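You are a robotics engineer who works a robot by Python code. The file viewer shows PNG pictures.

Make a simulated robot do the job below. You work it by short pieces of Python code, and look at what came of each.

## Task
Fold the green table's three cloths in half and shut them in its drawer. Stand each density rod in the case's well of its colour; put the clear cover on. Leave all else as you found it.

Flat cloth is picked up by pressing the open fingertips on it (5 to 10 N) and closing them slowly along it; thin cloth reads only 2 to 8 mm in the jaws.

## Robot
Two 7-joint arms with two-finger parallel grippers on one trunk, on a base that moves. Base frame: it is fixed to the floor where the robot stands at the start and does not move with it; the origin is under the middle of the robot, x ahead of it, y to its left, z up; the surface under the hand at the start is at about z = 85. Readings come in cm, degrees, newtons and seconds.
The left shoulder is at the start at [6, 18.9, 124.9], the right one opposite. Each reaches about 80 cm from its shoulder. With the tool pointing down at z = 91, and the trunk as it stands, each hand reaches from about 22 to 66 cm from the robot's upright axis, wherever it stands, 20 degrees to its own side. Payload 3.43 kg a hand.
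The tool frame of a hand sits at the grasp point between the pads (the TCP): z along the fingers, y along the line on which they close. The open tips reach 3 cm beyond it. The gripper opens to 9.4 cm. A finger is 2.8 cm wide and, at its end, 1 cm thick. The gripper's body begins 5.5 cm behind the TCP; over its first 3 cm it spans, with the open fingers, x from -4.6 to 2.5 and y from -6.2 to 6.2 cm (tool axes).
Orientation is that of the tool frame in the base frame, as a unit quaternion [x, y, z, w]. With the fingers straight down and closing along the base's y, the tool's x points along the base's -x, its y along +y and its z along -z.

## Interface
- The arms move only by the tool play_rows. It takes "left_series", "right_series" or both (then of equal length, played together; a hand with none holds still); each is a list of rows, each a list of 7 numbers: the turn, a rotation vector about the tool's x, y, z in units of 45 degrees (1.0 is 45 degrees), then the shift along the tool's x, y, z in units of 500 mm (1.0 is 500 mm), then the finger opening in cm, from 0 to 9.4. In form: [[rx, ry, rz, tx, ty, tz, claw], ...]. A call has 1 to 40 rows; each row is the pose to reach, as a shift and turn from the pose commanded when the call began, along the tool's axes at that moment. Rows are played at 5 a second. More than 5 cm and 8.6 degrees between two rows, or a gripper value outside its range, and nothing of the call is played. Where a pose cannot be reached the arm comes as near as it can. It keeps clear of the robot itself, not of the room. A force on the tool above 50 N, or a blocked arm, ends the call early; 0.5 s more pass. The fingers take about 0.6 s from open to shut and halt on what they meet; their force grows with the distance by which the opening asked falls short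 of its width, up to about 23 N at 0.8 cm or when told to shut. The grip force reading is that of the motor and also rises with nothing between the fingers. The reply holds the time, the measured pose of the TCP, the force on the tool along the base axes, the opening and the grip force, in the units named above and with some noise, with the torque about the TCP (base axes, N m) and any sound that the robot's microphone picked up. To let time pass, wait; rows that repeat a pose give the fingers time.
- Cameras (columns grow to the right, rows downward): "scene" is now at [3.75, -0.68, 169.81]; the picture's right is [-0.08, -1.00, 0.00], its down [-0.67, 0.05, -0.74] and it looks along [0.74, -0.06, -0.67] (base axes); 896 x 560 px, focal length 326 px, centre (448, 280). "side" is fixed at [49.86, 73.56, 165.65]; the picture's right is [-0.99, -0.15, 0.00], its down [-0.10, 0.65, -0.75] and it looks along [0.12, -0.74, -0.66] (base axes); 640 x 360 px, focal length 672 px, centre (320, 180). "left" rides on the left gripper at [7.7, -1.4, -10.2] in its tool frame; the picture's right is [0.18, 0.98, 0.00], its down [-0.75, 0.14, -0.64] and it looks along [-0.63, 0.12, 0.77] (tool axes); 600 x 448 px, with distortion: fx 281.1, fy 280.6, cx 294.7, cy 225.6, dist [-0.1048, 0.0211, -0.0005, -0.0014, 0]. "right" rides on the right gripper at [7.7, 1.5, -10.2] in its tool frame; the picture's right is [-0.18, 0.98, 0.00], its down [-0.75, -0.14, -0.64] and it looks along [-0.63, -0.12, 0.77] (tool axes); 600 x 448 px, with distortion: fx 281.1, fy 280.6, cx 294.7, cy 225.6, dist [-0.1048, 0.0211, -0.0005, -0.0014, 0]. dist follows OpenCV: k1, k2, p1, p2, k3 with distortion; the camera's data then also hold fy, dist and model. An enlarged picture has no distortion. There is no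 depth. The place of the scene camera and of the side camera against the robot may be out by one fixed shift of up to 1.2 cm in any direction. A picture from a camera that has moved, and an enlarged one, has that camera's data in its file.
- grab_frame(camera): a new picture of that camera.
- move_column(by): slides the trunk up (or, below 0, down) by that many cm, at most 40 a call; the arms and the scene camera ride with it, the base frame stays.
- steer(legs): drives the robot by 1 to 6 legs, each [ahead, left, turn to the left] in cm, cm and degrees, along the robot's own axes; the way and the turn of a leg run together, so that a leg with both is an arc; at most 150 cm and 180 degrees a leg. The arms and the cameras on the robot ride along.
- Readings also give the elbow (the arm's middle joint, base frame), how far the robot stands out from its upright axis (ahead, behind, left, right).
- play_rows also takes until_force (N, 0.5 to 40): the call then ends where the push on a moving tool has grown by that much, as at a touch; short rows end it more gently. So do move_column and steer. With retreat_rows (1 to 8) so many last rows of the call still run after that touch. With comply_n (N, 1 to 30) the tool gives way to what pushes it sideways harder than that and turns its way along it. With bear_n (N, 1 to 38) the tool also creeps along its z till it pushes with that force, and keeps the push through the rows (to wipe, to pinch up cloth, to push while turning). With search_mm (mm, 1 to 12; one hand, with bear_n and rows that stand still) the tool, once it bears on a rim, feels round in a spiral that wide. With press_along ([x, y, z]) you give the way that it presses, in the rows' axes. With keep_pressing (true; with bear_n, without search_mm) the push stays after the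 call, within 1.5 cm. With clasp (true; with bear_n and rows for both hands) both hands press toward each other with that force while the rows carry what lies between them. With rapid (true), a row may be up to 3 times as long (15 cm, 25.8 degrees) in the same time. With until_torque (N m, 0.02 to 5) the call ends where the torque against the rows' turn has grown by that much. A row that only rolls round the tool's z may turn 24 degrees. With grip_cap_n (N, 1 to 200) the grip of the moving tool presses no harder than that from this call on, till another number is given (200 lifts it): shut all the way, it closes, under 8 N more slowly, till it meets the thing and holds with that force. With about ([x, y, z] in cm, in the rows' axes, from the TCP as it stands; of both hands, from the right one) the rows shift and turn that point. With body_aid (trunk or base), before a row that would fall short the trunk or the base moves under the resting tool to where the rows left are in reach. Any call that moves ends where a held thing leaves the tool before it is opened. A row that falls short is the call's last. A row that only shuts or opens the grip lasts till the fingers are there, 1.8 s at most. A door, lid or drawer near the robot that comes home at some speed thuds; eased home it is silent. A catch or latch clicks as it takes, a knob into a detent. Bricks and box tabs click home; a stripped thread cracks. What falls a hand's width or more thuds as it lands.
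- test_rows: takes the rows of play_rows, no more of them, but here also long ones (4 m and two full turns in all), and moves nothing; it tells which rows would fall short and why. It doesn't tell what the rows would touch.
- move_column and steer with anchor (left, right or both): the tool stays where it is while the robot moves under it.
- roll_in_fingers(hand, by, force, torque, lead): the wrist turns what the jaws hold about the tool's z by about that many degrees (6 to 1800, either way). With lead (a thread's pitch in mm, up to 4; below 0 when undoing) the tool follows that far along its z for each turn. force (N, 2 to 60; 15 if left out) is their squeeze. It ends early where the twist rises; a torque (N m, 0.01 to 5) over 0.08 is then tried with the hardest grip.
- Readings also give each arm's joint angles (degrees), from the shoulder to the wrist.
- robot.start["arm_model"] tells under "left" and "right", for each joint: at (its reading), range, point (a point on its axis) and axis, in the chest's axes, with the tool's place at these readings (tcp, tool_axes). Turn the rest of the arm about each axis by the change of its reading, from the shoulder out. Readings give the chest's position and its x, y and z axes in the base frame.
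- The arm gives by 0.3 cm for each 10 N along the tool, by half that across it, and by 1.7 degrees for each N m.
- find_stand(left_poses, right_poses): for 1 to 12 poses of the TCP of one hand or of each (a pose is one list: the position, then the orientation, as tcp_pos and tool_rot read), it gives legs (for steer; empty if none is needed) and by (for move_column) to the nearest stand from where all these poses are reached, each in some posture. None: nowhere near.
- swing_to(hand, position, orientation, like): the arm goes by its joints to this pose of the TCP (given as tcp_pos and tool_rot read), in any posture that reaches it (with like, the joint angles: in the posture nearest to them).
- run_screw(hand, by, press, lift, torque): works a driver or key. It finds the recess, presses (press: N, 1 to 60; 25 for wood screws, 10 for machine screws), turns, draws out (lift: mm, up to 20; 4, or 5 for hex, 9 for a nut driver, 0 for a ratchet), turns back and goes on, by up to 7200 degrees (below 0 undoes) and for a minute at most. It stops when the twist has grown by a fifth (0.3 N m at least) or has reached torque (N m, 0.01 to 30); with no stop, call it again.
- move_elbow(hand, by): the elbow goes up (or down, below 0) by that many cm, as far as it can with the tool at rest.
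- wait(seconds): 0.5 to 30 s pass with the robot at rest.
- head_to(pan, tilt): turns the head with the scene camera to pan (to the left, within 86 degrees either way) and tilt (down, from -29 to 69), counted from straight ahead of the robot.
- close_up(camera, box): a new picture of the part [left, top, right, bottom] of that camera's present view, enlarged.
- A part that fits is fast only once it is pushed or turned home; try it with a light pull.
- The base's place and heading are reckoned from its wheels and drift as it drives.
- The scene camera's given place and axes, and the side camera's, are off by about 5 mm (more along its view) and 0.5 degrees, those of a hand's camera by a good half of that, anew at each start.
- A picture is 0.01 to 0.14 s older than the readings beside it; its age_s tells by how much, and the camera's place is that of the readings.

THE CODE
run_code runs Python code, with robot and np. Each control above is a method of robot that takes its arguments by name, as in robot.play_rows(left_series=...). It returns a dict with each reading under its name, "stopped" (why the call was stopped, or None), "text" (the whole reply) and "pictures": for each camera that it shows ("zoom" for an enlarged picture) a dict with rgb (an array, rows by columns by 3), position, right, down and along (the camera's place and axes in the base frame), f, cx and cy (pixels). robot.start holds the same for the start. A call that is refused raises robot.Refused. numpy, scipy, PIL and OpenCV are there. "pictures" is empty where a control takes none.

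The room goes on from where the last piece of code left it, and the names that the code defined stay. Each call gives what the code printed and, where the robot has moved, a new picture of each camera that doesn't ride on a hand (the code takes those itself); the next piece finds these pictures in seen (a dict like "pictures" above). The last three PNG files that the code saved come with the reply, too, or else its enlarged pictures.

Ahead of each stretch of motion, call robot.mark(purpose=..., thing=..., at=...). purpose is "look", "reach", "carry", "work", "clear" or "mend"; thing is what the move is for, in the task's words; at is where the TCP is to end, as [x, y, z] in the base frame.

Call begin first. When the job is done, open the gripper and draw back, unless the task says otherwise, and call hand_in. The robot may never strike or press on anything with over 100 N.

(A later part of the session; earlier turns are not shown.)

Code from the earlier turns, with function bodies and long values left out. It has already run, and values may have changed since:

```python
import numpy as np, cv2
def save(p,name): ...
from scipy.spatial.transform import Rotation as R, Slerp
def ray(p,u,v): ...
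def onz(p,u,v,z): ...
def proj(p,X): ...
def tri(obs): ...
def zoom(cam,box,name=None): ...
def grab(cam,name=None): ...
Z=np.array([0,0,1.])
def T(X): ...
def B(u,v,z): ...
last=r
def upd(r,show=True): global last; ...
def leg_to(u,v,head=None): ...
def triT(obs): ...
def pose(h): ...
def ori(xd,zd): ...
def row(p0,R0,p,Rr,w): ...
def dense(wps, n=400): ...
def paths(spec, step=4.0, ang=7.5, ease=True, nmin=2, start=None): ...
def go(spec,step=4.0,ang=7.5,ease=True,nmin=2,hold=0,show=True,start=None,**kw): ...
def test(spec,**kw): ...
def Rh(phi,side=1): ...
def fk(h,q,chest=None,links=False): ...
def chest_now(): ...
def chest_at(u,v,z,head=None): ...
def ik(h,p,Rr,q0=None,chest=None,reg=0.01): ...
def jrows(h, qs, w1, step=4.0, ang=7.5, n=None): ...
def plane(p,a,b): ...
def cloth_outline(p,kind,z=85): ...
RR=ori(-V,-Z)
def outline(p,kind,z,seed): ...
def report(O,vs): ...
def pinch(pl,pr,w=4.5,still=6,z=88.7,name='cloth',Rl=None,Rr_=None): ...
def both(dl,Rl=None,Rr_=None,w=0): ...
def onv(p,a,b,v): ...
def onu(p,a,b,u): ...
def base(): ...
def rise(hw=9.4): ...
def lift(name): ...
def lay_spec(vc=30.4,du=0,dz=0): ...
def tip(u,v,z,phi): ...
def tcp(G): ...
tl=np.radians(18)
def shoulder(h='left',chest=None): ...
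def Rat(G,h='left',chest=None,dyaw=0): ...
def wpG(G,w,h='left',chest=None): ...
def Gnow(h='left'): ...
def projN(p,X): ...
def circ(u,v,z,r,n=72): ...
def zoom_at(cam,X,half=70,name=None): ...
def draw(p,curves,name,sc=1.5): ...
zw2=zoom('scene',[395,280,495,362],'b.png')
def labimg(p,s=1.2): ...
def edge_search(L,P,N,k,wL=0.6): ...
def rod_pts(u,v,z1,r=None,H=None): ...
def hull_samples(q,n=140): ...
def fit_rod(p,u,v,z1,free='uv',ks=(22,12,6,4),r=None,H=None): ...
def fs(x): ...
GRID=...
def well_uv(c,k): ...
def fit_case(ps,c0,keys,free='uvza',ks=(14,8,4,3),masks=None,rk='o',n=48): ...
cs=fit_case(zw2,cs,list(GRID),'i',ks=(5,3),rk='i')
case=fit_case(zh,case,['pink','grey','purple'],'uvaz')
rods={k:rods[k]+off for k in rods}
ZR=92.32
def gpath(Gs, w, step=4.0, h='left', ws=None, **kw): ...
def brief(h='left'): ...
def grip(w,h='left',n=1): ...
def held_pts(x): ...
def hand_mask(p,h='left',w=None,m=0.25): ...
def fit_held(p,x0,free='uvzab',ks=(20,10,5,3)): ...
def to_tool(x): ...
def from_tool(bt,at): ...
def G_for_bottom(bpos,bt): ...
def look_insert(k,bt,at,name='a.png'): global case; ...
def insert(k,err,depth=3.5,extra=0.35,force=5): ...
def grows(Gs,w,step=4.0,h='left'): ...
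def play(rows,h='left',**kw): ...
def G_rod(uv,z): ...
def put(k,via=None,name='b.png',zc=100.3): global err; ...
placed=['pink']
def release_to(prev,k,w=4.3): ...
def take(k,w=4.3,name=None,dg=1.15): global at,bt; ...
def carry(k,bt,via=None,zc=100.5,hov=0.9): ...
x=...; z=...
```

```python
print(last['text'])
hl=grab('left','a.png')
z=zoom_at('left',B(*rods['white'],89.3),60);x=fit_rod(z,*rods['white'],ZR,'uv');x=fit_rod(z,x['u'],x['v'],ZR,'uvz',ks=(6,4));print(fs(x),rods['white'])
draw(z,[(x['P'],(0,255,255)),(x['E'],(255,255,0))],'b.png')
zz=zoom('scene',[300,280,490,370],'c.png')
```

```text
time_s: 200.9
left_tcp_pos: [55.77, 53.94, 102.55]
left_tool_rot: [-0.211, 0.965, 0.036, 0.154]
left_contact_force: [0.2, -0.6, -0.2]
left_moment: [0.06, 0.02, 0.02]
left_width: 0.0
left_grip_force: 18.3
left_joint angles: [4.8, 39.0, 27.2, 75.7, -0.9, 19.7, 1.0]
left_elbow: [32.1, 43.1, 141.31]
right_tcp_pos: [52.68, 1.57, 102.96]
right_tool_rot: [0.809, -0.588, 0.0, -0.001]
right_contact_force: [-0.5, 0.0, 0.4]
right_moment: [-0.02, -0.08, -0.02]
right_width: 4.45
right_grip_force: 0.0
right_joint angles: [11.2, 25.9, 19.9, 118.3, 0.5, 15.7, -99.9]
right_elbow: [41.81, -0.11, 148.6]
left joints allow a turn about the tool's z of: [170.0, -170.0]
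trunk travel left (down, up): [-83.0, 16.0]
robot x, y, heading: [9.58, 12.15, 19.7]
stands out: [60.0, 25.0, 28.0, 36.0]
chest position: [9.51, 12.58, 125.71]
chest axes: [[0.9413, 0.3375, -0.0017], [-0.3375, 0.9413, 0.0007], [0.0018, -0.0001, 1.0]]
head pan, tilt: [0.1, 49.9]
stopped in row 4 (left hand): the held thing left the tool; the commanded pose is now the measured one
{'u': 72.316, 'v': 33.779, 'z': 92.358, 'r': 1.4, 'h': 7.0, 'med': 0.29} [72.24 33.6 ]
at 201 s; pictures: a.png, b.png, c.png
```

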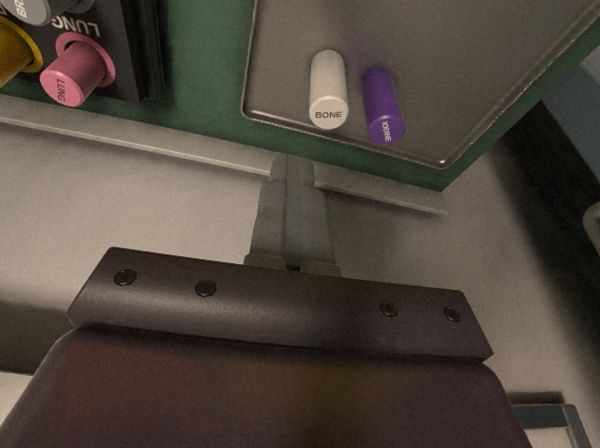

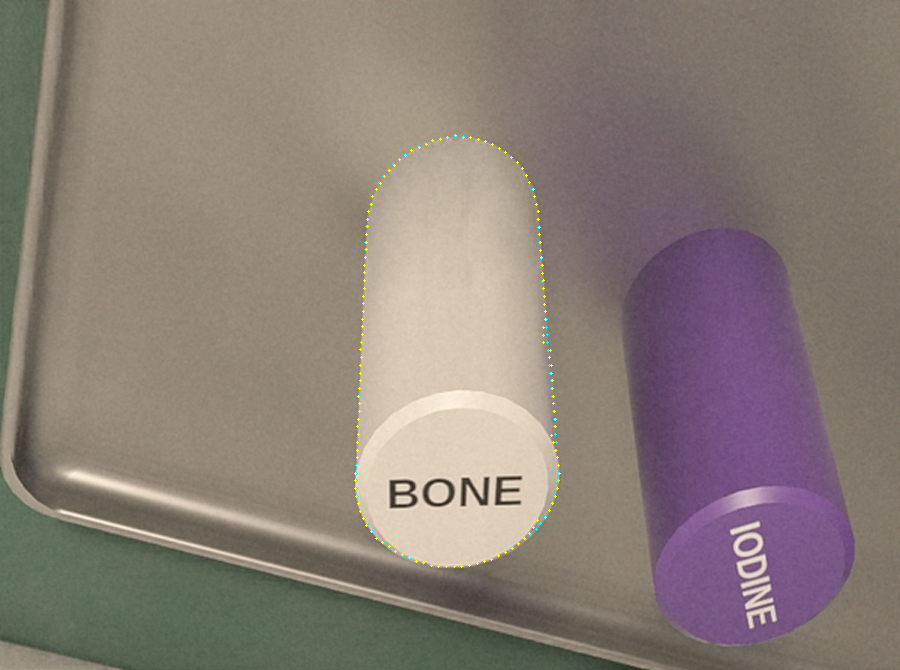

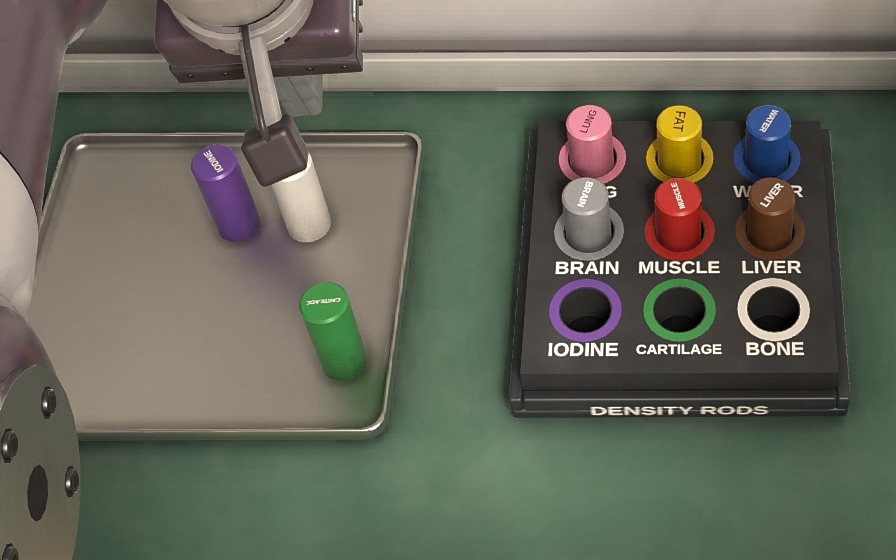

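```python
rods['white']=np.array([72.28,33.77])
DY=0
def Rat(G,h='left',chest=None,dyaw=None):
    dyaw=DY if dyaw is None else dyaw
    d=B(*G)-shoulder(h,chest);a=np.arctan2(d[1],d[0])+np.radians(dyaw);f=np.array([np.cos(a),np.sin(a),0])
    return ori(-f,np.sin(tl)*f-np.cos(tl)*Z)
DY=-58
Gt=G_rod(rods['white'],96.4)
pt,Rt,_=wpG(Gt,4.3);Gg=G_rod(rods['white'],92.4-1.8)
sp={'left':[(pt,Rt,4.3)]}
t=test({'left':[(pt,Rt,4.3),wpG(Gg,4.3)]});print(ik('left',pt,Rt))
if 'every row' in t['text']:
    robot.mark(purpose='mend',thing='white density rod',at=list(wpG(Gg,0)[0]))
    go(sp)
    hl=grab('left','a.png')
    z=zoom_at('left',B(*rods['white'],89.3),70);x=fit_rod(z,*rods['white'],ZR,'uv');x=fit_rod(z,x['u'],x['v'],ZR,'uvz',ks=(6,4));print(fs(x),rods['white'])
    draw(z,[(x['P'],(0,255,255)),(x['E'],(255,255,0))],'b.png')
```

```text
11 rows: every row is in reach
(array([ 14.22,  53.01,  27.77,  54.64,  26.05,  39.65, -84.14]), np.float64(0.00013880816642309243), np.float64(0.00077351130412767))
t 203.7 stopped: None | base [9.58, 12.15, 19.7] T [13.19  8.09] chest z 125.72
  left T [72.21 34.46 98.1 ] F [-0.2  -0.25 -0.5 ] w 4.19 g 0.1 q [14.1, 52.7, 27.5, 55.5, 25.8, 39.4, -83.9]
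  right T [ 49.99 -16.63 102.97] F [-0.47  0.17  0.5 ] w 4.45 g 0.1 q [11.2, 25.8, 19.9, 118.4, 0.6, 15.6, -100.0]
  >> ["left joints allow a turn about the tool's z of: [90.0, -260.0]"]
{'u': 72.052, 'v': 33.802, 'z': 92.443, 'r': 1.4, 'h': 7.0, 'med': 0.386} [72.28 33.77]
at 204 s; pictures: scene, side, a.png, b.png
```

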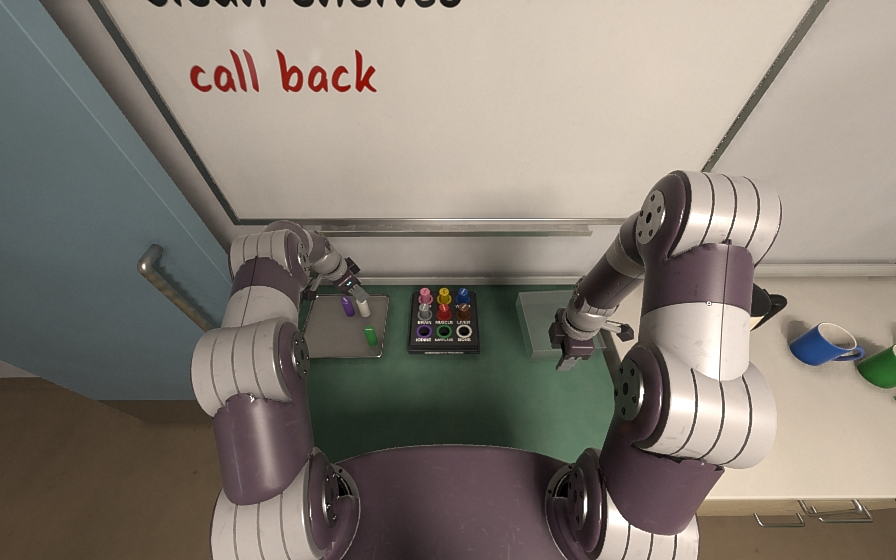

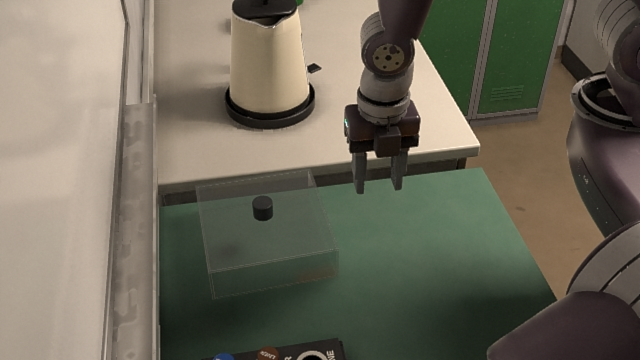

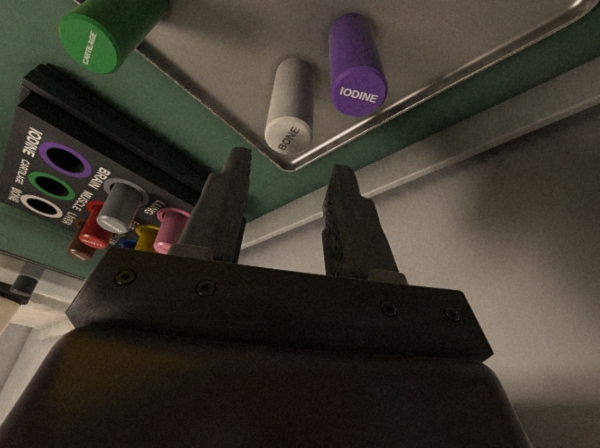

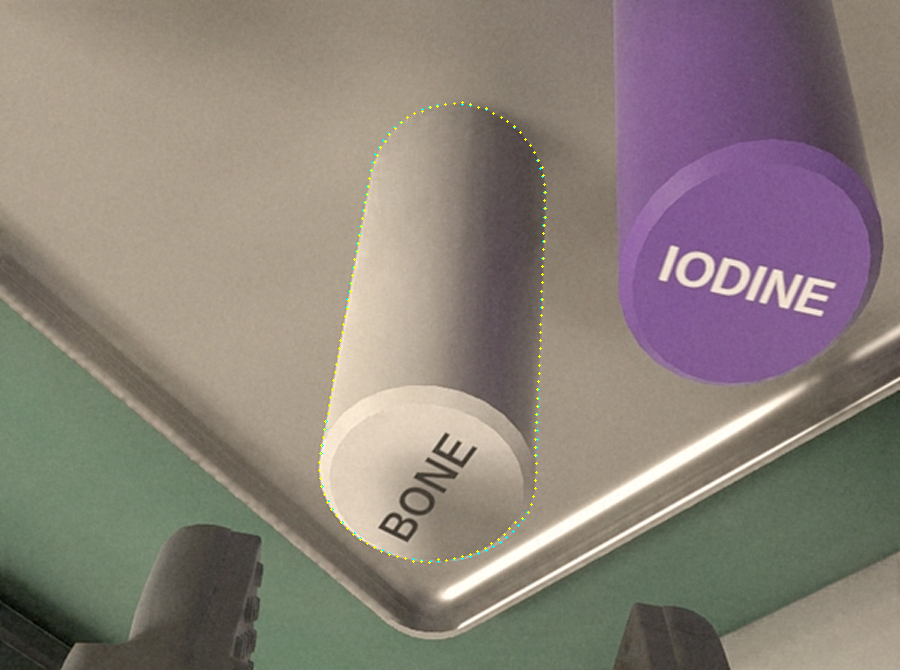

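```python
rods['white']=np.array([x['u'],x['v']]);zt_=x['z']
DY=-72
G=G_rod(rods['white'],zt_-1.75)
sp={'left':[wpG(G+[0,0,3.3],3.9),wpG(G,3.9)]}
rows=paths(sp,step=1.8)['left_series'];rows.append(rows[-1]);rows.append(rows[-1][:6]+[0])
t=robot.test_rows(left_series=rows)['text'];print(t)
if 'every row' in t:
    robot.mark(purpose='mend',thing='white density rod',at=list(sp['left'][-1][0]))
    play(rows)
    F0=np.array(last['left_contact_force'])
    zb=zoom_at('left',B(*rods['white'],89.5),85,'a.png')
    xh=fit_held(zb,dict(u=x['u'],v=x['v'],z=x['z']-7,a=0,b=0));bt,at=to_tool(xh);print('held',fs(xh),bt,at)
    p0,R0=pose('left')
    robot.mark(purpose='carry',thing='white density rod',at=list(wpG((63.4,4.2,91.4),0)[0]))
    play([row(p0,R0,p0+dz*Z,R0,0) for dz in (0.2,0.6,1.2,1.8,2.2)])
    zb=zoom_at('left',B(*rods['white'],91.7),85,'b.png')
    xh=fit_held(zb,from_tool(bt,at));print('held',fs(xh),*to_tool(xh))
```

```text
every row is in reach
t 205.6 G [72.29 33.87 90.62] F [-0.55 -0.33 -0.2 ] w 2.78 g 23.4 q [14.8, 64.7, 25.4, 46.1, 26.8, 43.3, -99.2] 
held {'u': 71.912, 'v': 34.161, 'z': 86.13, 'a': -0.081, 'b': 0.125, 'med': 0.443} [ 1.82 -0.23  5.93] [-0.18 -0.02 -0.98]
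t 207.0 G [72.29 33.91 92.86] F [-0.67 -0.07 -1.8 ] w 2.78 g 23.0 q [14.9, 60.9, 25.9, 48.4, 26.4, 44.3, -98.5] 
held {'u': 72.007, 'v': 33.889, 'z': 87.692, 'a': 0.005, 'b': -0.002, 'med': 0.052} [ 1.73 -0.27  6.67] [-0.32  0.01 -0.95]
at 207 s; pictures: scene, side, a.png, b.png
```

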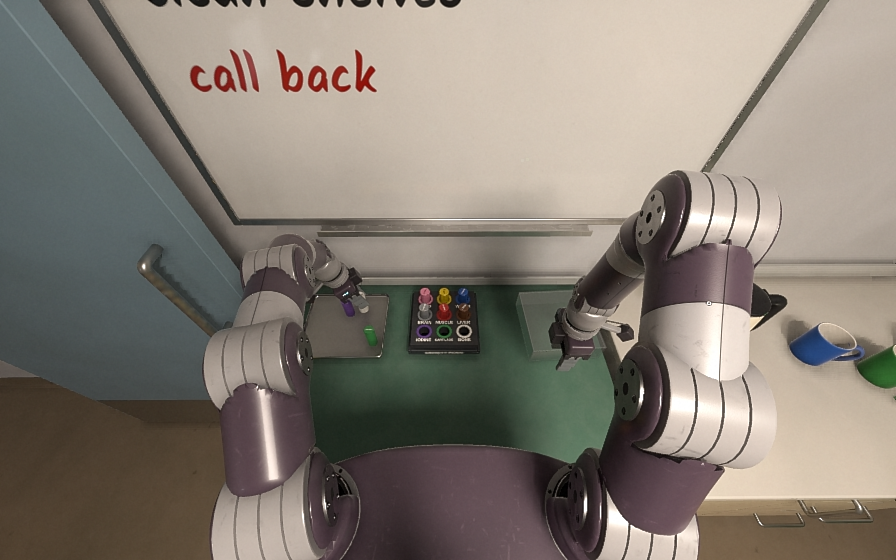

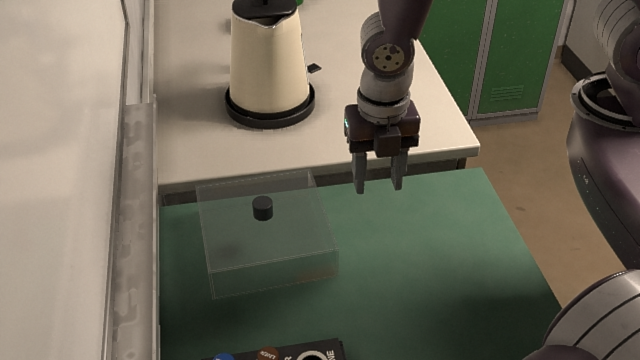

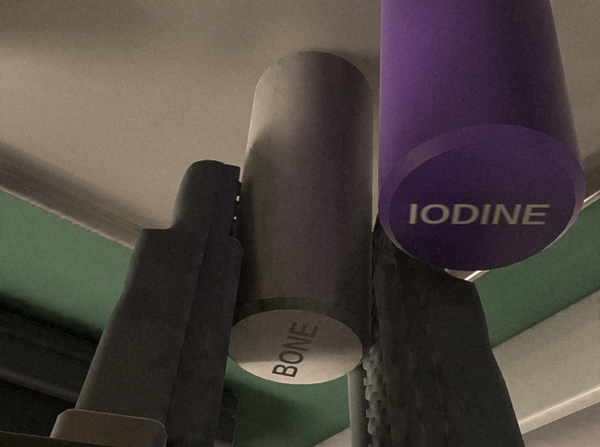

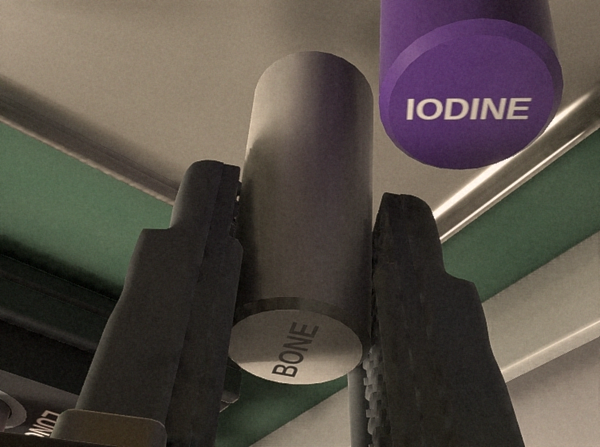

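```python
bt,at=to_tool(xh)
DY=0
k='white';wu,wv=well_uv(case,k);Gt=G_for_bottom((wu,wv,case['z']+0.9),bt)
robot.mark(purpose='carry',thing='white density rod',at=list(wpG(Gt-[0,0,4.1],0)[0]))
play(grows([(71.6,32,96.3),(68,24.5,99.6),(64,12,99.4),(Gt[0]+0.1,Gt[1]+1.5,98.3),Gt],0,step=2.6))
x,c,err=look_insert(k,bt,at,'a.png');print(to_tool(x))
assert x['med']<0.8 and c['med']<0.8 and c['n']>60 and np.linalg.norm(err[:2])<0.5 and -1.6<err[2]<-0.6 and max(abs(x['a']),abs(x['b']))<0.035,'alignment doubtful'
case.update({q:c[q] for q in 'uvaz'})
sunk=insert(k,err,depth=3.25,extra=0.3)
hl=grab('left','b.png')
```

```text
t 211.2 G [63.68  4.2  95.55] F [-0.33 -0.31 -1.3 ] w 2.78 g 22.9 q [-27.1, 45.6, 23.9, 82.7, 0.3, 9.9, -0.6] 
rod {'u': 63.414, 'v': 4.009, 'z': 90.454, 'a': 0.004, 'b': 0.002, 'med': 0.033}
case {'u': 68.916, 'v': 9.573, 'z': 89.475, 'a': -0.234, 'p': 5.6, 'o': 2.146, 'i': 1.566, 'med': 0.007, 'n': 247.0}
well - rod [-0.12 -0.01 -0.98] tilt [0.21 0.14]
(array([ 1.69, -0.29,  6.6 ]), array([-0.31,  0.  , -0.95]))
t 214.0 G [63.56  4.23 91.38] F [-0.07 -0.19 -0.3 ] w 2.78 g 22.9 q [-27.1, 51.6, 25.0, 79.0, 0.2, 6.4, -0.4] ["stopped in row 10 (left hand): the force on the tool changed by as much as was asked; the commanded pose now lies on the row's line, as far along as the tool got"]
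sunk 3.19
at 214 s; pictures: scene, side, a.png, b.png
```

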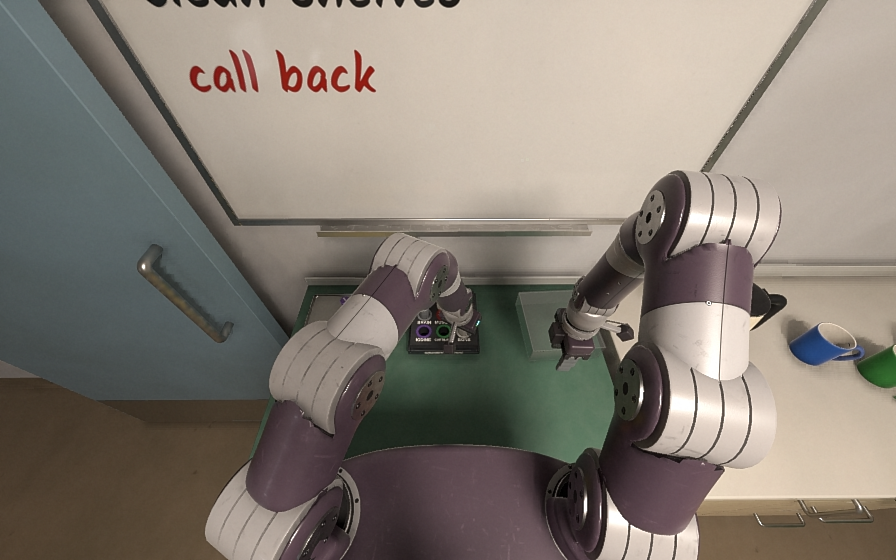

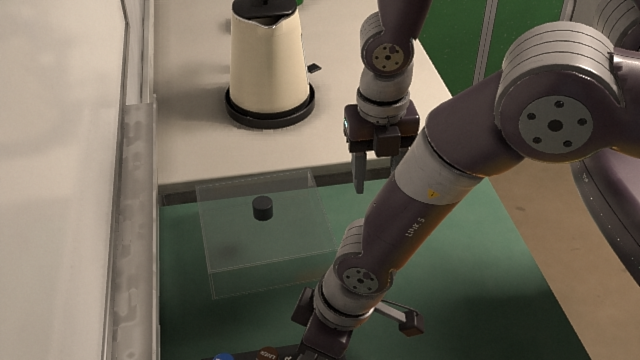

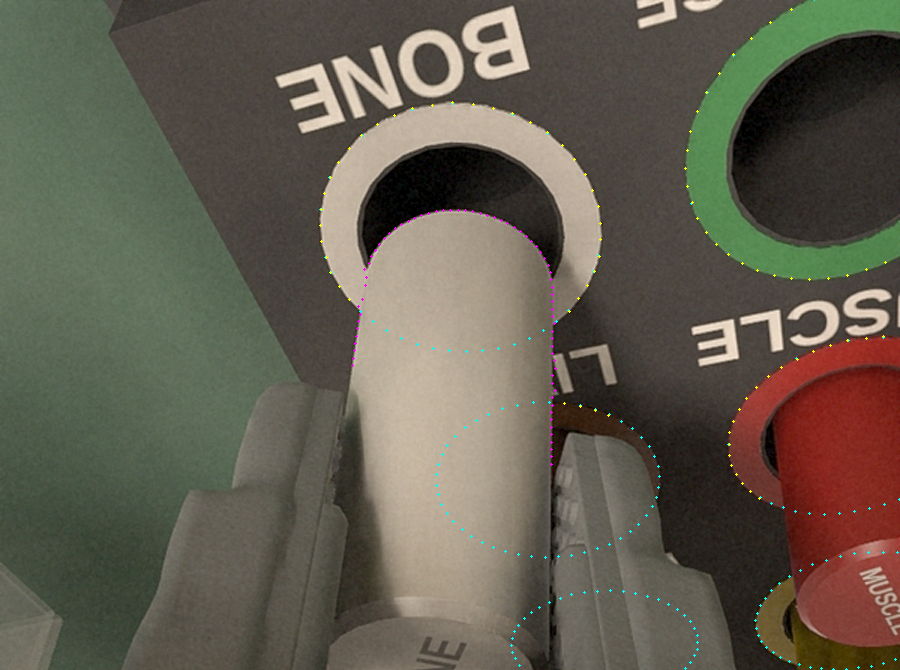

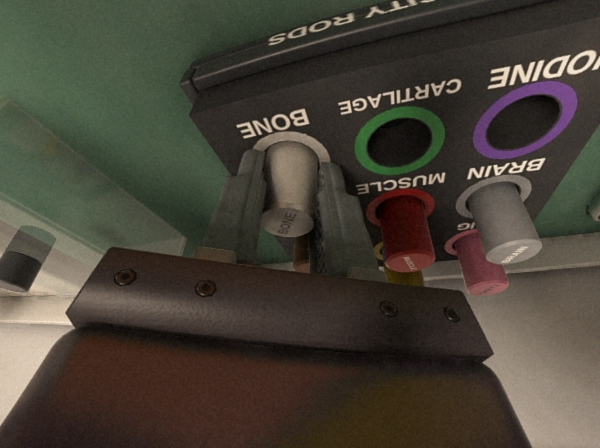

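```python
placed.append('white')
def release_to(prev,k,w=4.3):
    G0=Gnow();Gt=G_rod(rods[k],96.6);d=Gt[:2]-G0[:2];d/=np.linalg.norm(d)
    robot.mark(purpose='clear',thing=prev+' density rod',at=list(pose('left')[0]+4.5*Z))
    grip(3.7)
    robot.mark(purpose='reach',thing=k+' density rod',at=list(wpG(G_rod(rods[k],ZR-1.7),0)[0]))
    rows=grows([(G0[0],G0[1],96),(*(G0[:2]+d*3),97.8),(*(Gt[:2]-d*4),97.6),Gt],w,step=4.0)
    for r_ in rows[:3]: r_[6]=3.7
    play(rows)
def carry(k,bt,via=None,zc=100.0,hov=0.9):
    wu,wv=well_uv(case,k);Gt=G_for_bottom((wu,wv,case['z']+hov),bt);G0=Gnow()
    d=Gt[:2]-G0[:2];d/=np.linalg.norm(d)
    W=[(G0[0],G0[1],G0[2]+4),(*(G0[:2]+d*3),zc-1.5),(*((G0[:2]+Gt[:2])/2),zc),(*(Gt[:2]-d*2.0),zc-0.4),Gt]
    robot.mark(purpose='carry',thing=k+' density rod',at=list(wpG(Gt-[0,0,hov+3.2],0)[0]))
    return gpath(W,0,step=2.9)
release_to('white','green')
take('green',dg=1.7)
put('green',zc=99.0,name='a.png')
release_to('green','purple')
take('purple',dg=1.7,name='b.png')
put('purple',zc=99.8,name='c.png')
```

```text
t 214.3 G [63.58  4.14 91.34] F [-0.51 -0.24 -0.5 ] w 3.78 g 0.0 q [-27.2, 51.7, 25.0, 78.8, -0.2, 6.6, 0.1] 
t 217.4 G [62.23 30.43 96.63] F [-0.65 -0.61 -0.2 ] w 4.26 g 0.1 q [4.6, 37.7, 24.3, 102.3, -6.7, -2.5, 6.7] 
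green {'u': 62.397, 'v': 30.118, 'z': 92.3, 'r': 1.4, 'h': 7.0, 'med': 0.025} shift [ 0.01 -0.  ]
t 219.5 G [62.36 30.36 90.58] F [-0.42 -0.27 -0.3 ] w 2.78 g 23.3 q [4.6, 47.0, 27.2, 95.2, -3.4, -7.4, 3.0] 
held {'u': 62.411, 'v': 30.106, 'z': 85.312, 'a': 0.018, 'b': -0.002, 'med': 0.015} [ 1.59 -0.24  6.82] [-0.33 -0.01 -0.95]
t 222.6 G [63.55  9.82 95.63] F [-0.57 -0.11 -0.7 ] w 2.78 g 23.0 q [-21.3, 47.8, 16.3, 94.7, -2.3, 3.0, 2.7] 
rod {'u': 63.461, 'v': 9.633, 'z': 90.439, 'a': -0.012, 'b': -0.006, 'med': 0.027}
case {'u': 68.956, 'v': 9.574, 'z': 89.447, 'a': -0.219, 'p': 5.6, 'o': 2.146, 'i': 1.566, 'med': 0.005, 'n': 243.0}
well - rod [-0.1  -0.04 -0.99] tilt [-0.66 -0.34]
t 225.4 G [63.4   9.78 91.4 ] F [ 0.02 -0.54 -0.4 ] w 2.78 g 22.8 q [-21.3, 52.0, 21.8, 88.1, -4.4, 0.0, 4.8] ["stopped in row 10 (left hand): the force on the tool changed by as much as was asked; the commanded pose now lies on the row's line, as far along as the tool got"]
sunk 3.24
t 225.9 G [63.4   9.75 91.41] F [-0.26 -0.12 -0.4 ] w 3.68 g 0.0 q [-21.3, 52.0, 21.7, 88.0, -4.4, 0.2, 4.8] 
t 228.6 G [72.41 38.76 96.62] F [-0.21 -0.56 -0.6 ] w 4.29 g 0.1 q [12.5, 54.7, 13.5, 77.0, 0.4, 16.5, -0.2] 
purple {'u': 72.456, 'v': 38.389, 'z': 92.36, 'r': 1.4, 'h': 7.0, 'med': 0.07} shift [-0.04 -0.  ]
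t 230.8 G [72.44 38.68 90.69] F [-0.4  -0.81  0.1 ] w 2.72 g 23.1 q [12.3, 63.4, 14.5, 71.2, -1.4, 12.8, 1.1] 
held {'u': 72.46, 'v': 38.423, 'z': 85.355, 'a': 0.019, 'b': -0.0, 'med': 0.022} [ 1.67 -0.29  6.86] [-0.33  0.   -0.95]
t 234.0 G [63.51 15.39 95.68] F [-0.2  -0.25 -0.8 ] w 2.72 g 22.5 q [-14.8, 42.2, 24.2, 94.3, -1.9, 1.1, 2.1] 
rod {'u': 63.346, 'v': 15.15, 'z': 90.424, 'a': -0.01, 'b': -0.0, 'med': 0.073}
case {'u': 68.962, 'v': 9.583, 'z': 89.442, 'a': -0.224, 'p': 5.6, 'o': 2.146, 'i': 1.566, 'med': 0.019, 'n': 204.0}
well - rod [ 0.04  0.06 -0.98] tilt [-0.54 -0.01]
t 236.8 G [63.57 15.45 91.48] F [-0.17 -0.47 -0.8 ] w 2.72 g 22.7 q [-14.7, 42.9, 36.1, 82.7, -2.1, 0.3, 2.2] ["stopped in row 10 (left hand): the force on the tool changed by as much as was asked; the commanded pose now lies on the row's line, as far along as the tool got"]
sunk 3.22
at 237 s; pictures: scene, side, a.png, b.png, c.png
```

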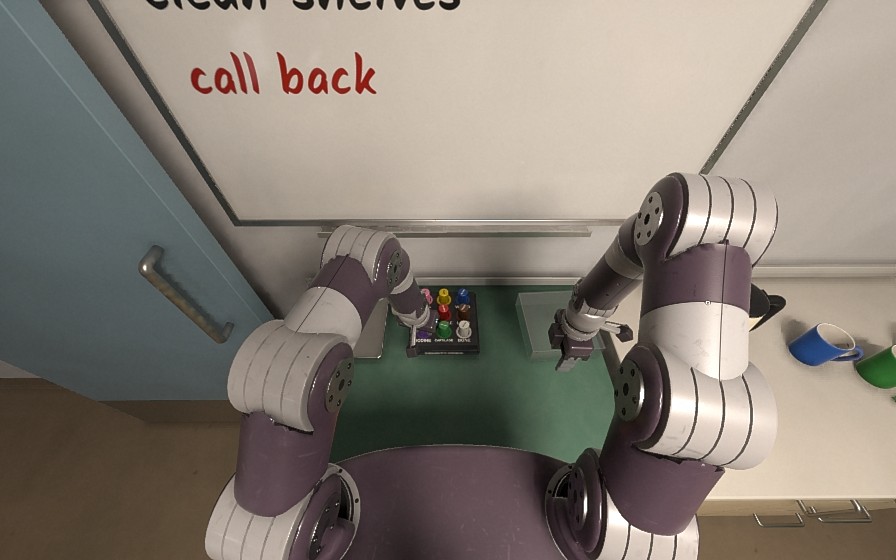

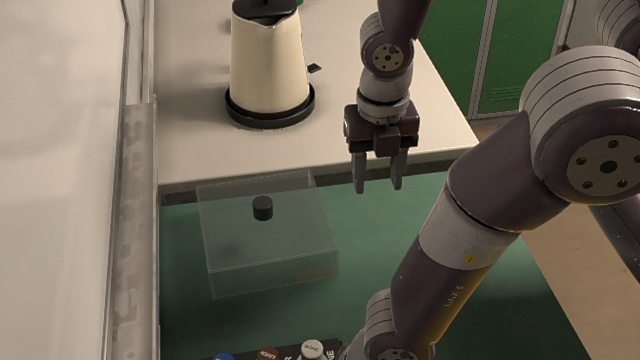

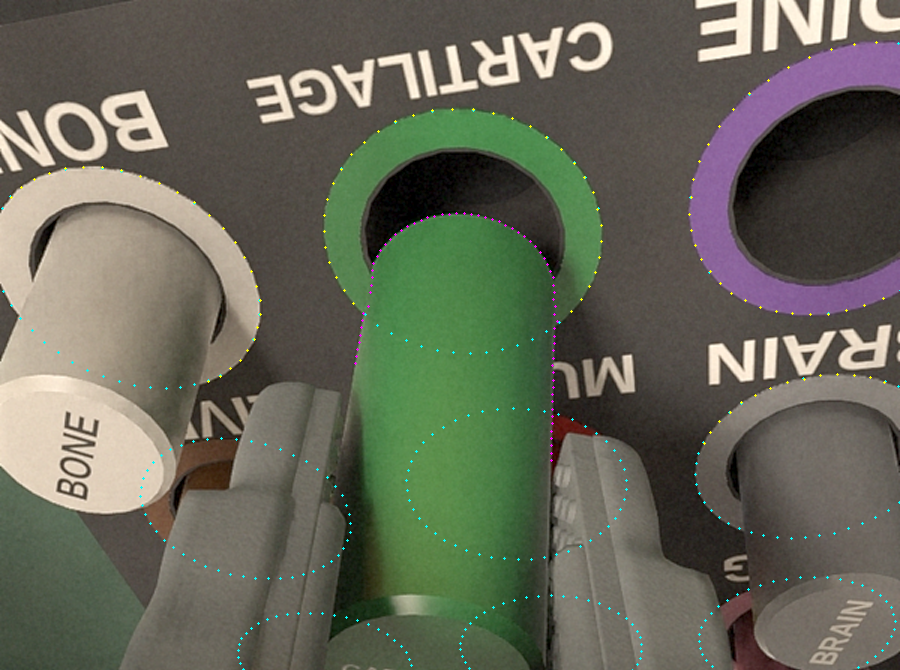

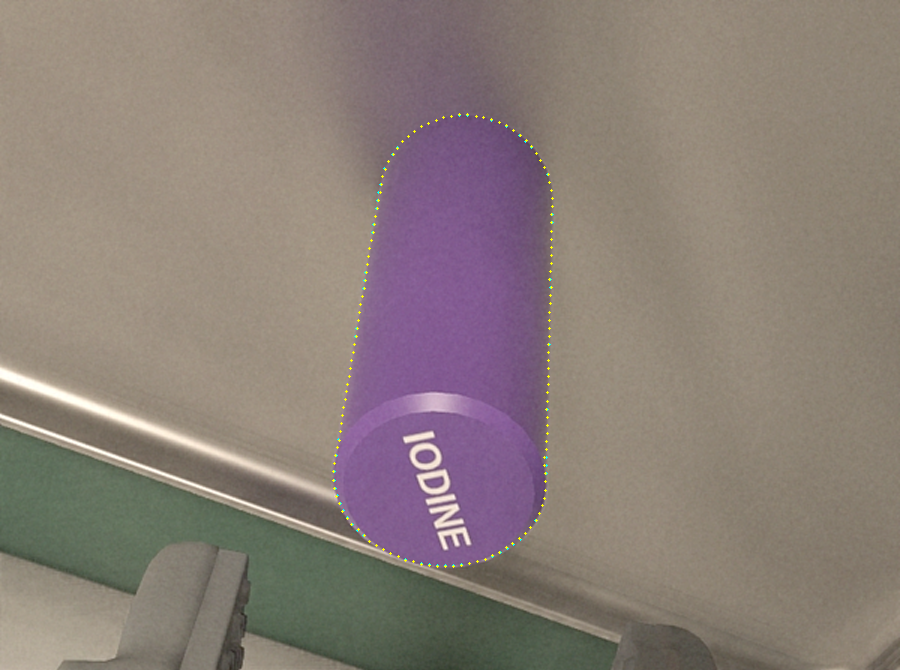

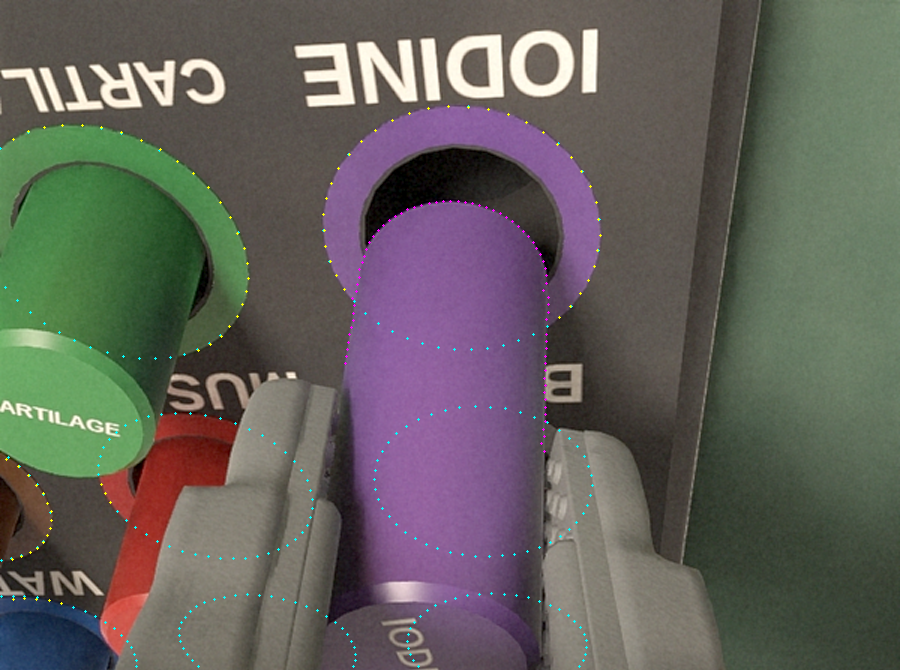

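```python
zcv=zoom('scene',[500,280,630,368],'a.png')
zsv=zoom('side',[175,160,360,310],'b.png')
hl=grab('left','c.png')
```

```text
at 237 s; pictures: a.png, b.png, c.png
```

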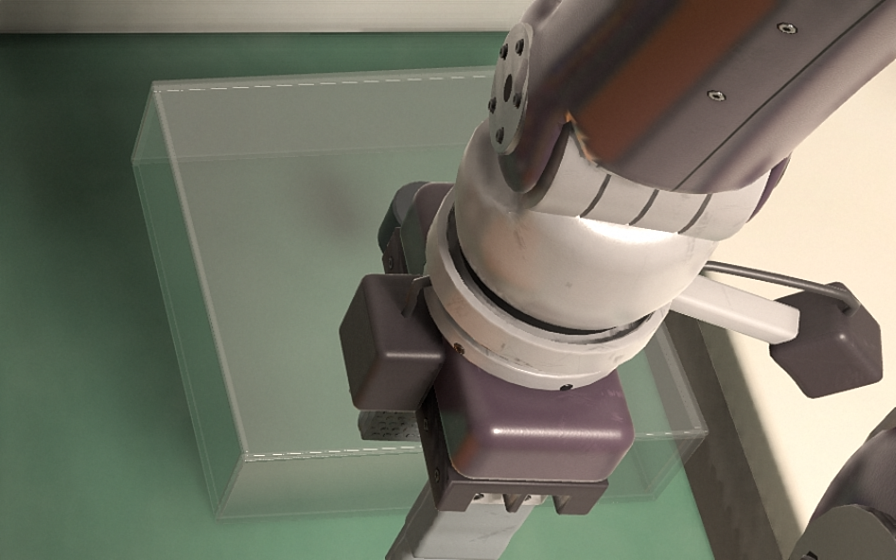

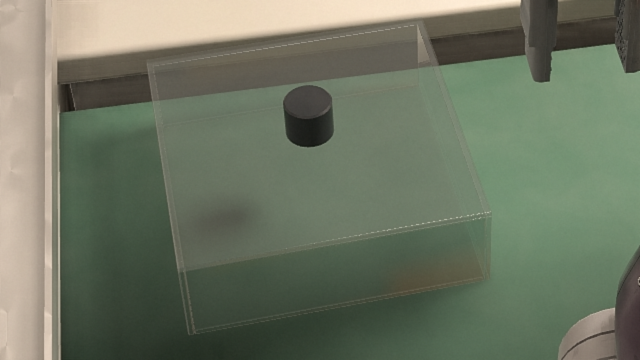

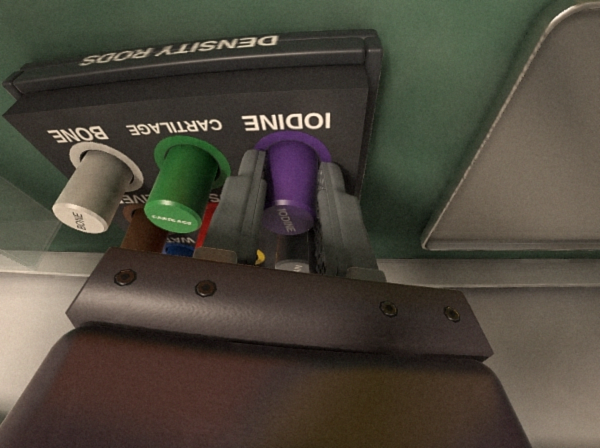

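```python
zrv=zoom('right',[0,0,310,232],'a.png')
zcase=zoom('scene',[425,315,495,362],'b.png')
zl2=zoom('left',[300,0,520,165],'c.png')
```

```text
at 237 s; pictures: a.png, b.png, c.png
```

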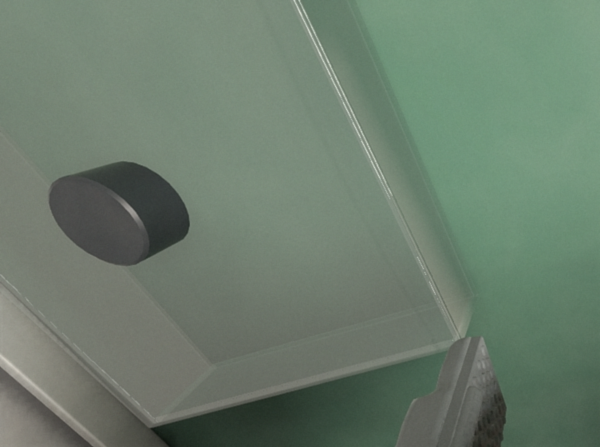

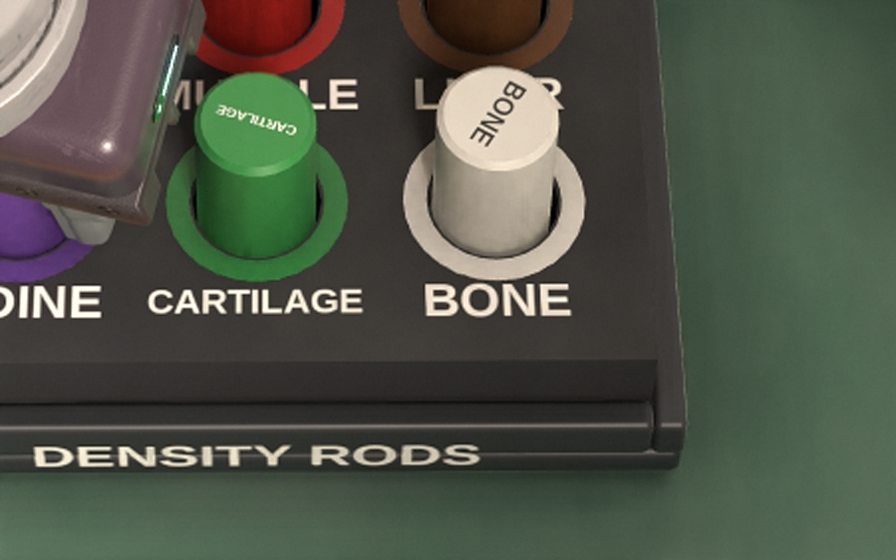

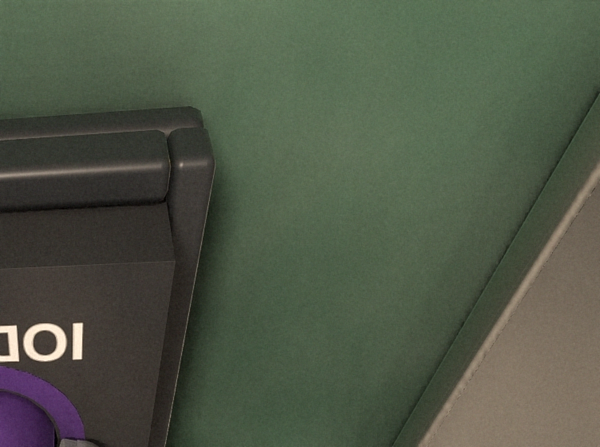

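```python
bl=[T(onz(zcv,*q,85.0)) for q in [(132,160),(216,518),(655,497)]];print('bottom',bl,np.linalg.norm(bl[0]-bl[1]),np.linalg.norm(bl[2]-bl[1]))
for q,b in zip([(152,82),(244,455),(706,432)],bl): print('top',onu(zcv,*q,b[0]))
print('yaw',np.degrees(np.arctan2((bl[0]-bl[1])[1],(bl[0]-bl[1])[0])),np.degrees(np.arctan2((bl[2]-bl[1])[0],-(bl[2]-bl[1])[1])))
bs=[T(onz(zsv,*q,85.0)) for q in [(189,334),(490,278)]];print('side bottom',bs,np.linalg.norm(bs[0]-bs[1]))
for z in [92,92.3,92.6]:
    ts=[T(onz(zsv,*q,z)) for q in [(178,270),(491,213),(423,21),(147,61)]];print(z,ts,[round(np.linalg.norm(ts[i]-ts[i-1]),2) for i in range(4)])
# case in the scene camera (scale from the ring pitch)
cs2=dict(cs);cs2.update(p=5.6,o=2.146);cs2=fit_case(zw2,cs2,list(GRID),'uvaz');print(fs(cs2))
zc_=cs2['z']
blk=[T(onz(zw2,*q,zc_)) for q in [(211,445),(672,444),(646,79),(238,80)]];print('block',blk,[round(np.linalg.norm(blk[i]-blk[i-1]),2) for i in range(4)],np.mean(blk,0))
print('rail top front',onu(zw2,440,468,blk[0][0]), 'base',T(onz(zw2,199,509,zc_-4.3)),T(onz(zw2,686,507,zc_-4.3)))
print('hand: block corner',T(onz(zl2,174,260,case['z'])),'block foot',onu(zl2,168,203,T(onz(zl2,174,260,case['z']))[0]),T(onz(zl2,200,108,85.2)))
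print('knob side',[T(onz(zsv,*q,94.8)) for q in [(283,101),(333,101)]],onv(zsv,308,131,-22.4),onv(zsv,308,101,-22.4))
```

```text
bottom [array([ 76.49, -13.35,  85.  ]), array([ 57.13, -14.34,  85.  ]), array([ 57.99, -34.  ,  85.  ])] 19.38123388813455 19.678563970728813
top [ 76.49 -13.29  91.39]
top [ 57.13 -14.41  90.86]
top [ 57.99 -34.05  90.98]
yaw 2.9507955262632115 2.508835009433339
side bottom [array([ 75.38, -15.07,  85.  ]), array([ 55.71, -15.85,  85.  ])] 19.68573930999132
92 [array([ 75.37, -14.27,  92.  ]), array([ 55.93, -15.13,  92.  ]), array([ 56.64, -34.17,  92.  ]), array([ 76.07, -33.7 ,  92.  ])] [np.float64(19.45), np.float64(19.45), np.float64(19.05), np.float64(19.44)]
92.3 [array([ 75.36, -14.  ,  92.3 ]), array([ 56.  , -14.86,  92.3 ]), array([ 56.7 , -33.82,  92.3 ]), array([ 76.05, -33.36,  92.3 ])] [np.float64(19.37), np.float64(19.37), np.float64(18.97), np.float64(19.36)]
92.6 [array([ 75.34, -13.73,  92.6 ]), array([ 56.07, -14.58,  92.6 ]), array([ 56.76, -33.47,  92.6 ]), array([ 76.04, -33.01,  92.6 ])] [np.float64(19.29), np.float64(19.3), np.float64(18.9), np.float64(19.28)]
{'u': 69.329, 'v': 9.357, 'z': 90.284, 'a': -0.076, 'p': 5.6, 'o': 2.146, 'i': 1.58, 'med': 0.011, 'n': 432.0}
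block [array([59.52, 18.53, 90.28]), array([59.43,  0.16, 90.28]), array([77.86,  0.12, 90.28]), array([77.93, 18.54, 90.28])] [np.float64(18.41), np.float64(18.37), np.float64(18.42), np.float64(18.42)] [68.69  9.34 90.28]
rail top front [59.52  9.42 88.25] base [58.93 19.36 85.98] [58.88 -0.68 85.98]
hand: block corner [59.16 18.76 89.44] block foot [59.16 18.81 87.57] [58.58 19.55 85.2 ]
knob side [array([ 67.56, -24.81,  94.8 ]), array([ 64.4 , -24.18,  94.8 ])] [ 66.3  -22.4   94.16] [ 66.15 -22.4   96.75]
at 237 s; pictures: none, as the robot has not moved
```

```python
g0=T(onz(zrv,98,219,94.0));print(g0)
xk=fit_rod(zrv,g0[0],g0[1],94.0,'uvh',r=1.6,H=2.5);xk=fit_rod(zrv,xk['u'],xk['v'],94.0,'uvrh',r=1.6,H=xk['h'],ks=(6,4));print(fs(xk))
draw(zrv,[(xk['P'],(0,255,255)),(xk['E'],(255,255,0))],'a.png')
print('corners',T(onz(zrv,150,428,91.5)),T(onz(zrv,462,343,91.5)),T(onz(zrv,212,363,85)))
ku,kv=xk['u'],xk['v']
Rk=R.from_rotvec([0,0,np.radians(2.6)])*RR
test({'right':[(B(ku,kv,101),Rk,5.5),(B(ku,kv,94.7),Rk,5.5),(B(ku,kv,103),Rk,0),(B(67,-10,104.3),RR,0),(B(68.3,9.6,104.3),RR,0),(B(68.3,9.6,97),RR,0)]})
print(ik('right',B(68.3,9.6,104.3),RR,[-20,50,15,70,0,45,-70]))
```

```text
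[ 66.98 -23.2   94.  ]
{'u': 67.199, 'v': -23.049, 'z': 94.0, 'r': 1.631, 'h': 2.947, 'med': 0.025}
corners [ 76.29 -12.66  91.5 ] [ 56.32 -13.9   91.5 ] [ 76.07 -13.07  85.  ]
21 rows: every row is in reach
(array([-22.55,  57.8 ,   7.92,  60.26,  -0.07,  54.  , -67.88]), np.float64(0.00013063407924065448), np.float64(0.00026857973463975454))
at 237 s; pictures: scene, side, a.png
```

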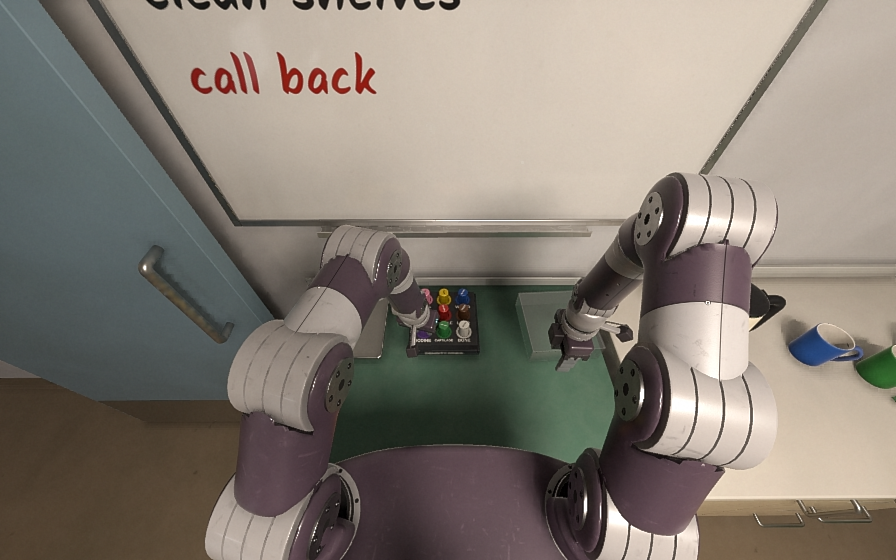

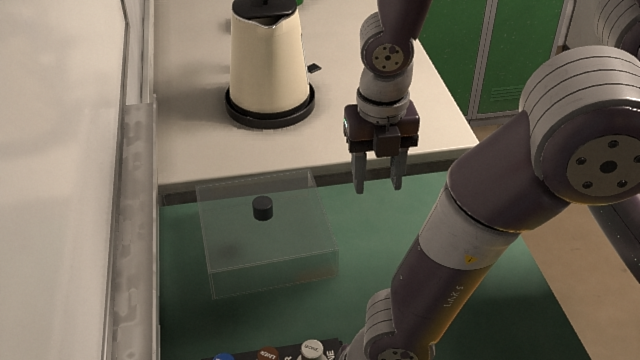

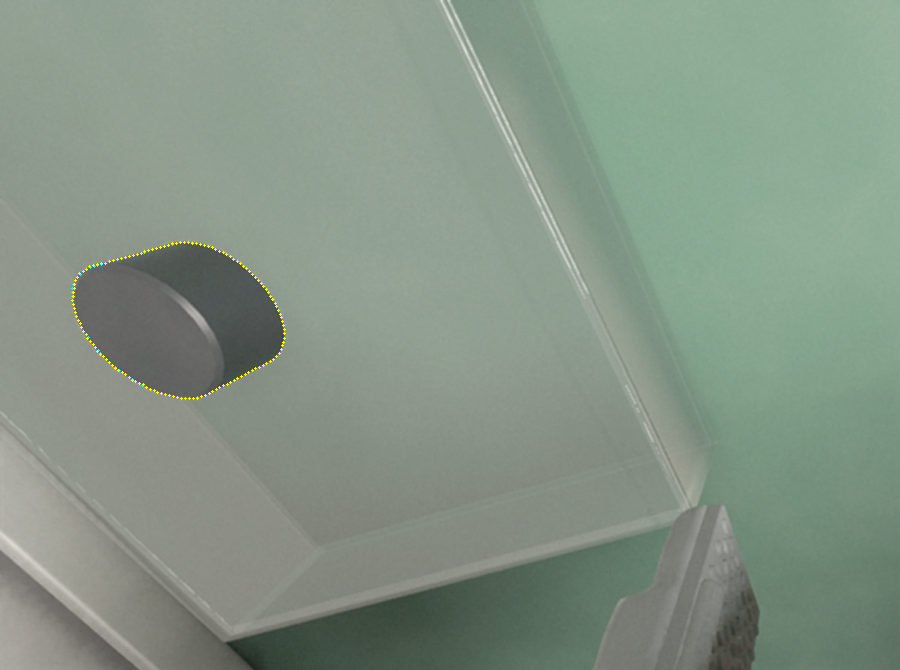

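```python
G0=Gnow()
robot.mark(purpose='clear',thing='purple density rod',at=list(wpG((51,25,101),0)[0]))
grip(3.7)
robot.mark(purpose='reach',thing='clear cover',at=list(B(66.7,-23.2,95)))
pr0=T(pose('right')[0])
sp={'left':[wpG((G0[0],G0[1],96),3.7),wpG((59,18.5,99.5),6),wpG((51,25,101),9.4)],
    'right':[(B(53,-17.8,102.9),RR,4.8),(B(59.5,-20.3,102.5),Rk,5.5),(B(66.7,-23.2,101),Rk,5.5)]}
go(sp,step=3.5)
hl=grab('left','a.png');hr=grab('right','b.png');zz=zoom('scene',[395,280,495,362],'c.png')
```

```text
t 237.4 G [63.55 15.4  91.49] F [-0.04 -0.41 -0.5 ] w 3.71 g 0.0 q [-14.7, 42.9, 36.1, 82.6, -2.1, 0.4, 2.2] 
t 239.9 stopped: None | base [9.58, 12.15, 19.7] T [13.19  8.09] chest z 126.34
  left T [ 50.31  25.04 102.55] F [-0.52 -0.55 -0.4 ] w 9.15 g 0.1 q [-3.8, 12.0, 41.3, 120.3, -0.8, -12.0, 1.1]
  right T [ 66.66 -23.18 101.04] F [-0.29 -0.21  0.3 ] w 5.34 g 0.0 q [14.7, 53.2, 11.7, 73.2, 0.2, 41.8, -107.9]
  >> ["left joints allow a turn about the tool's z of: [170.0, -170.0]", "right joints allow a turn about the tool's z of: [280.0, -60.0]"]
at 240 s; pictures: scene, side, a.png, b.png, c.png
```

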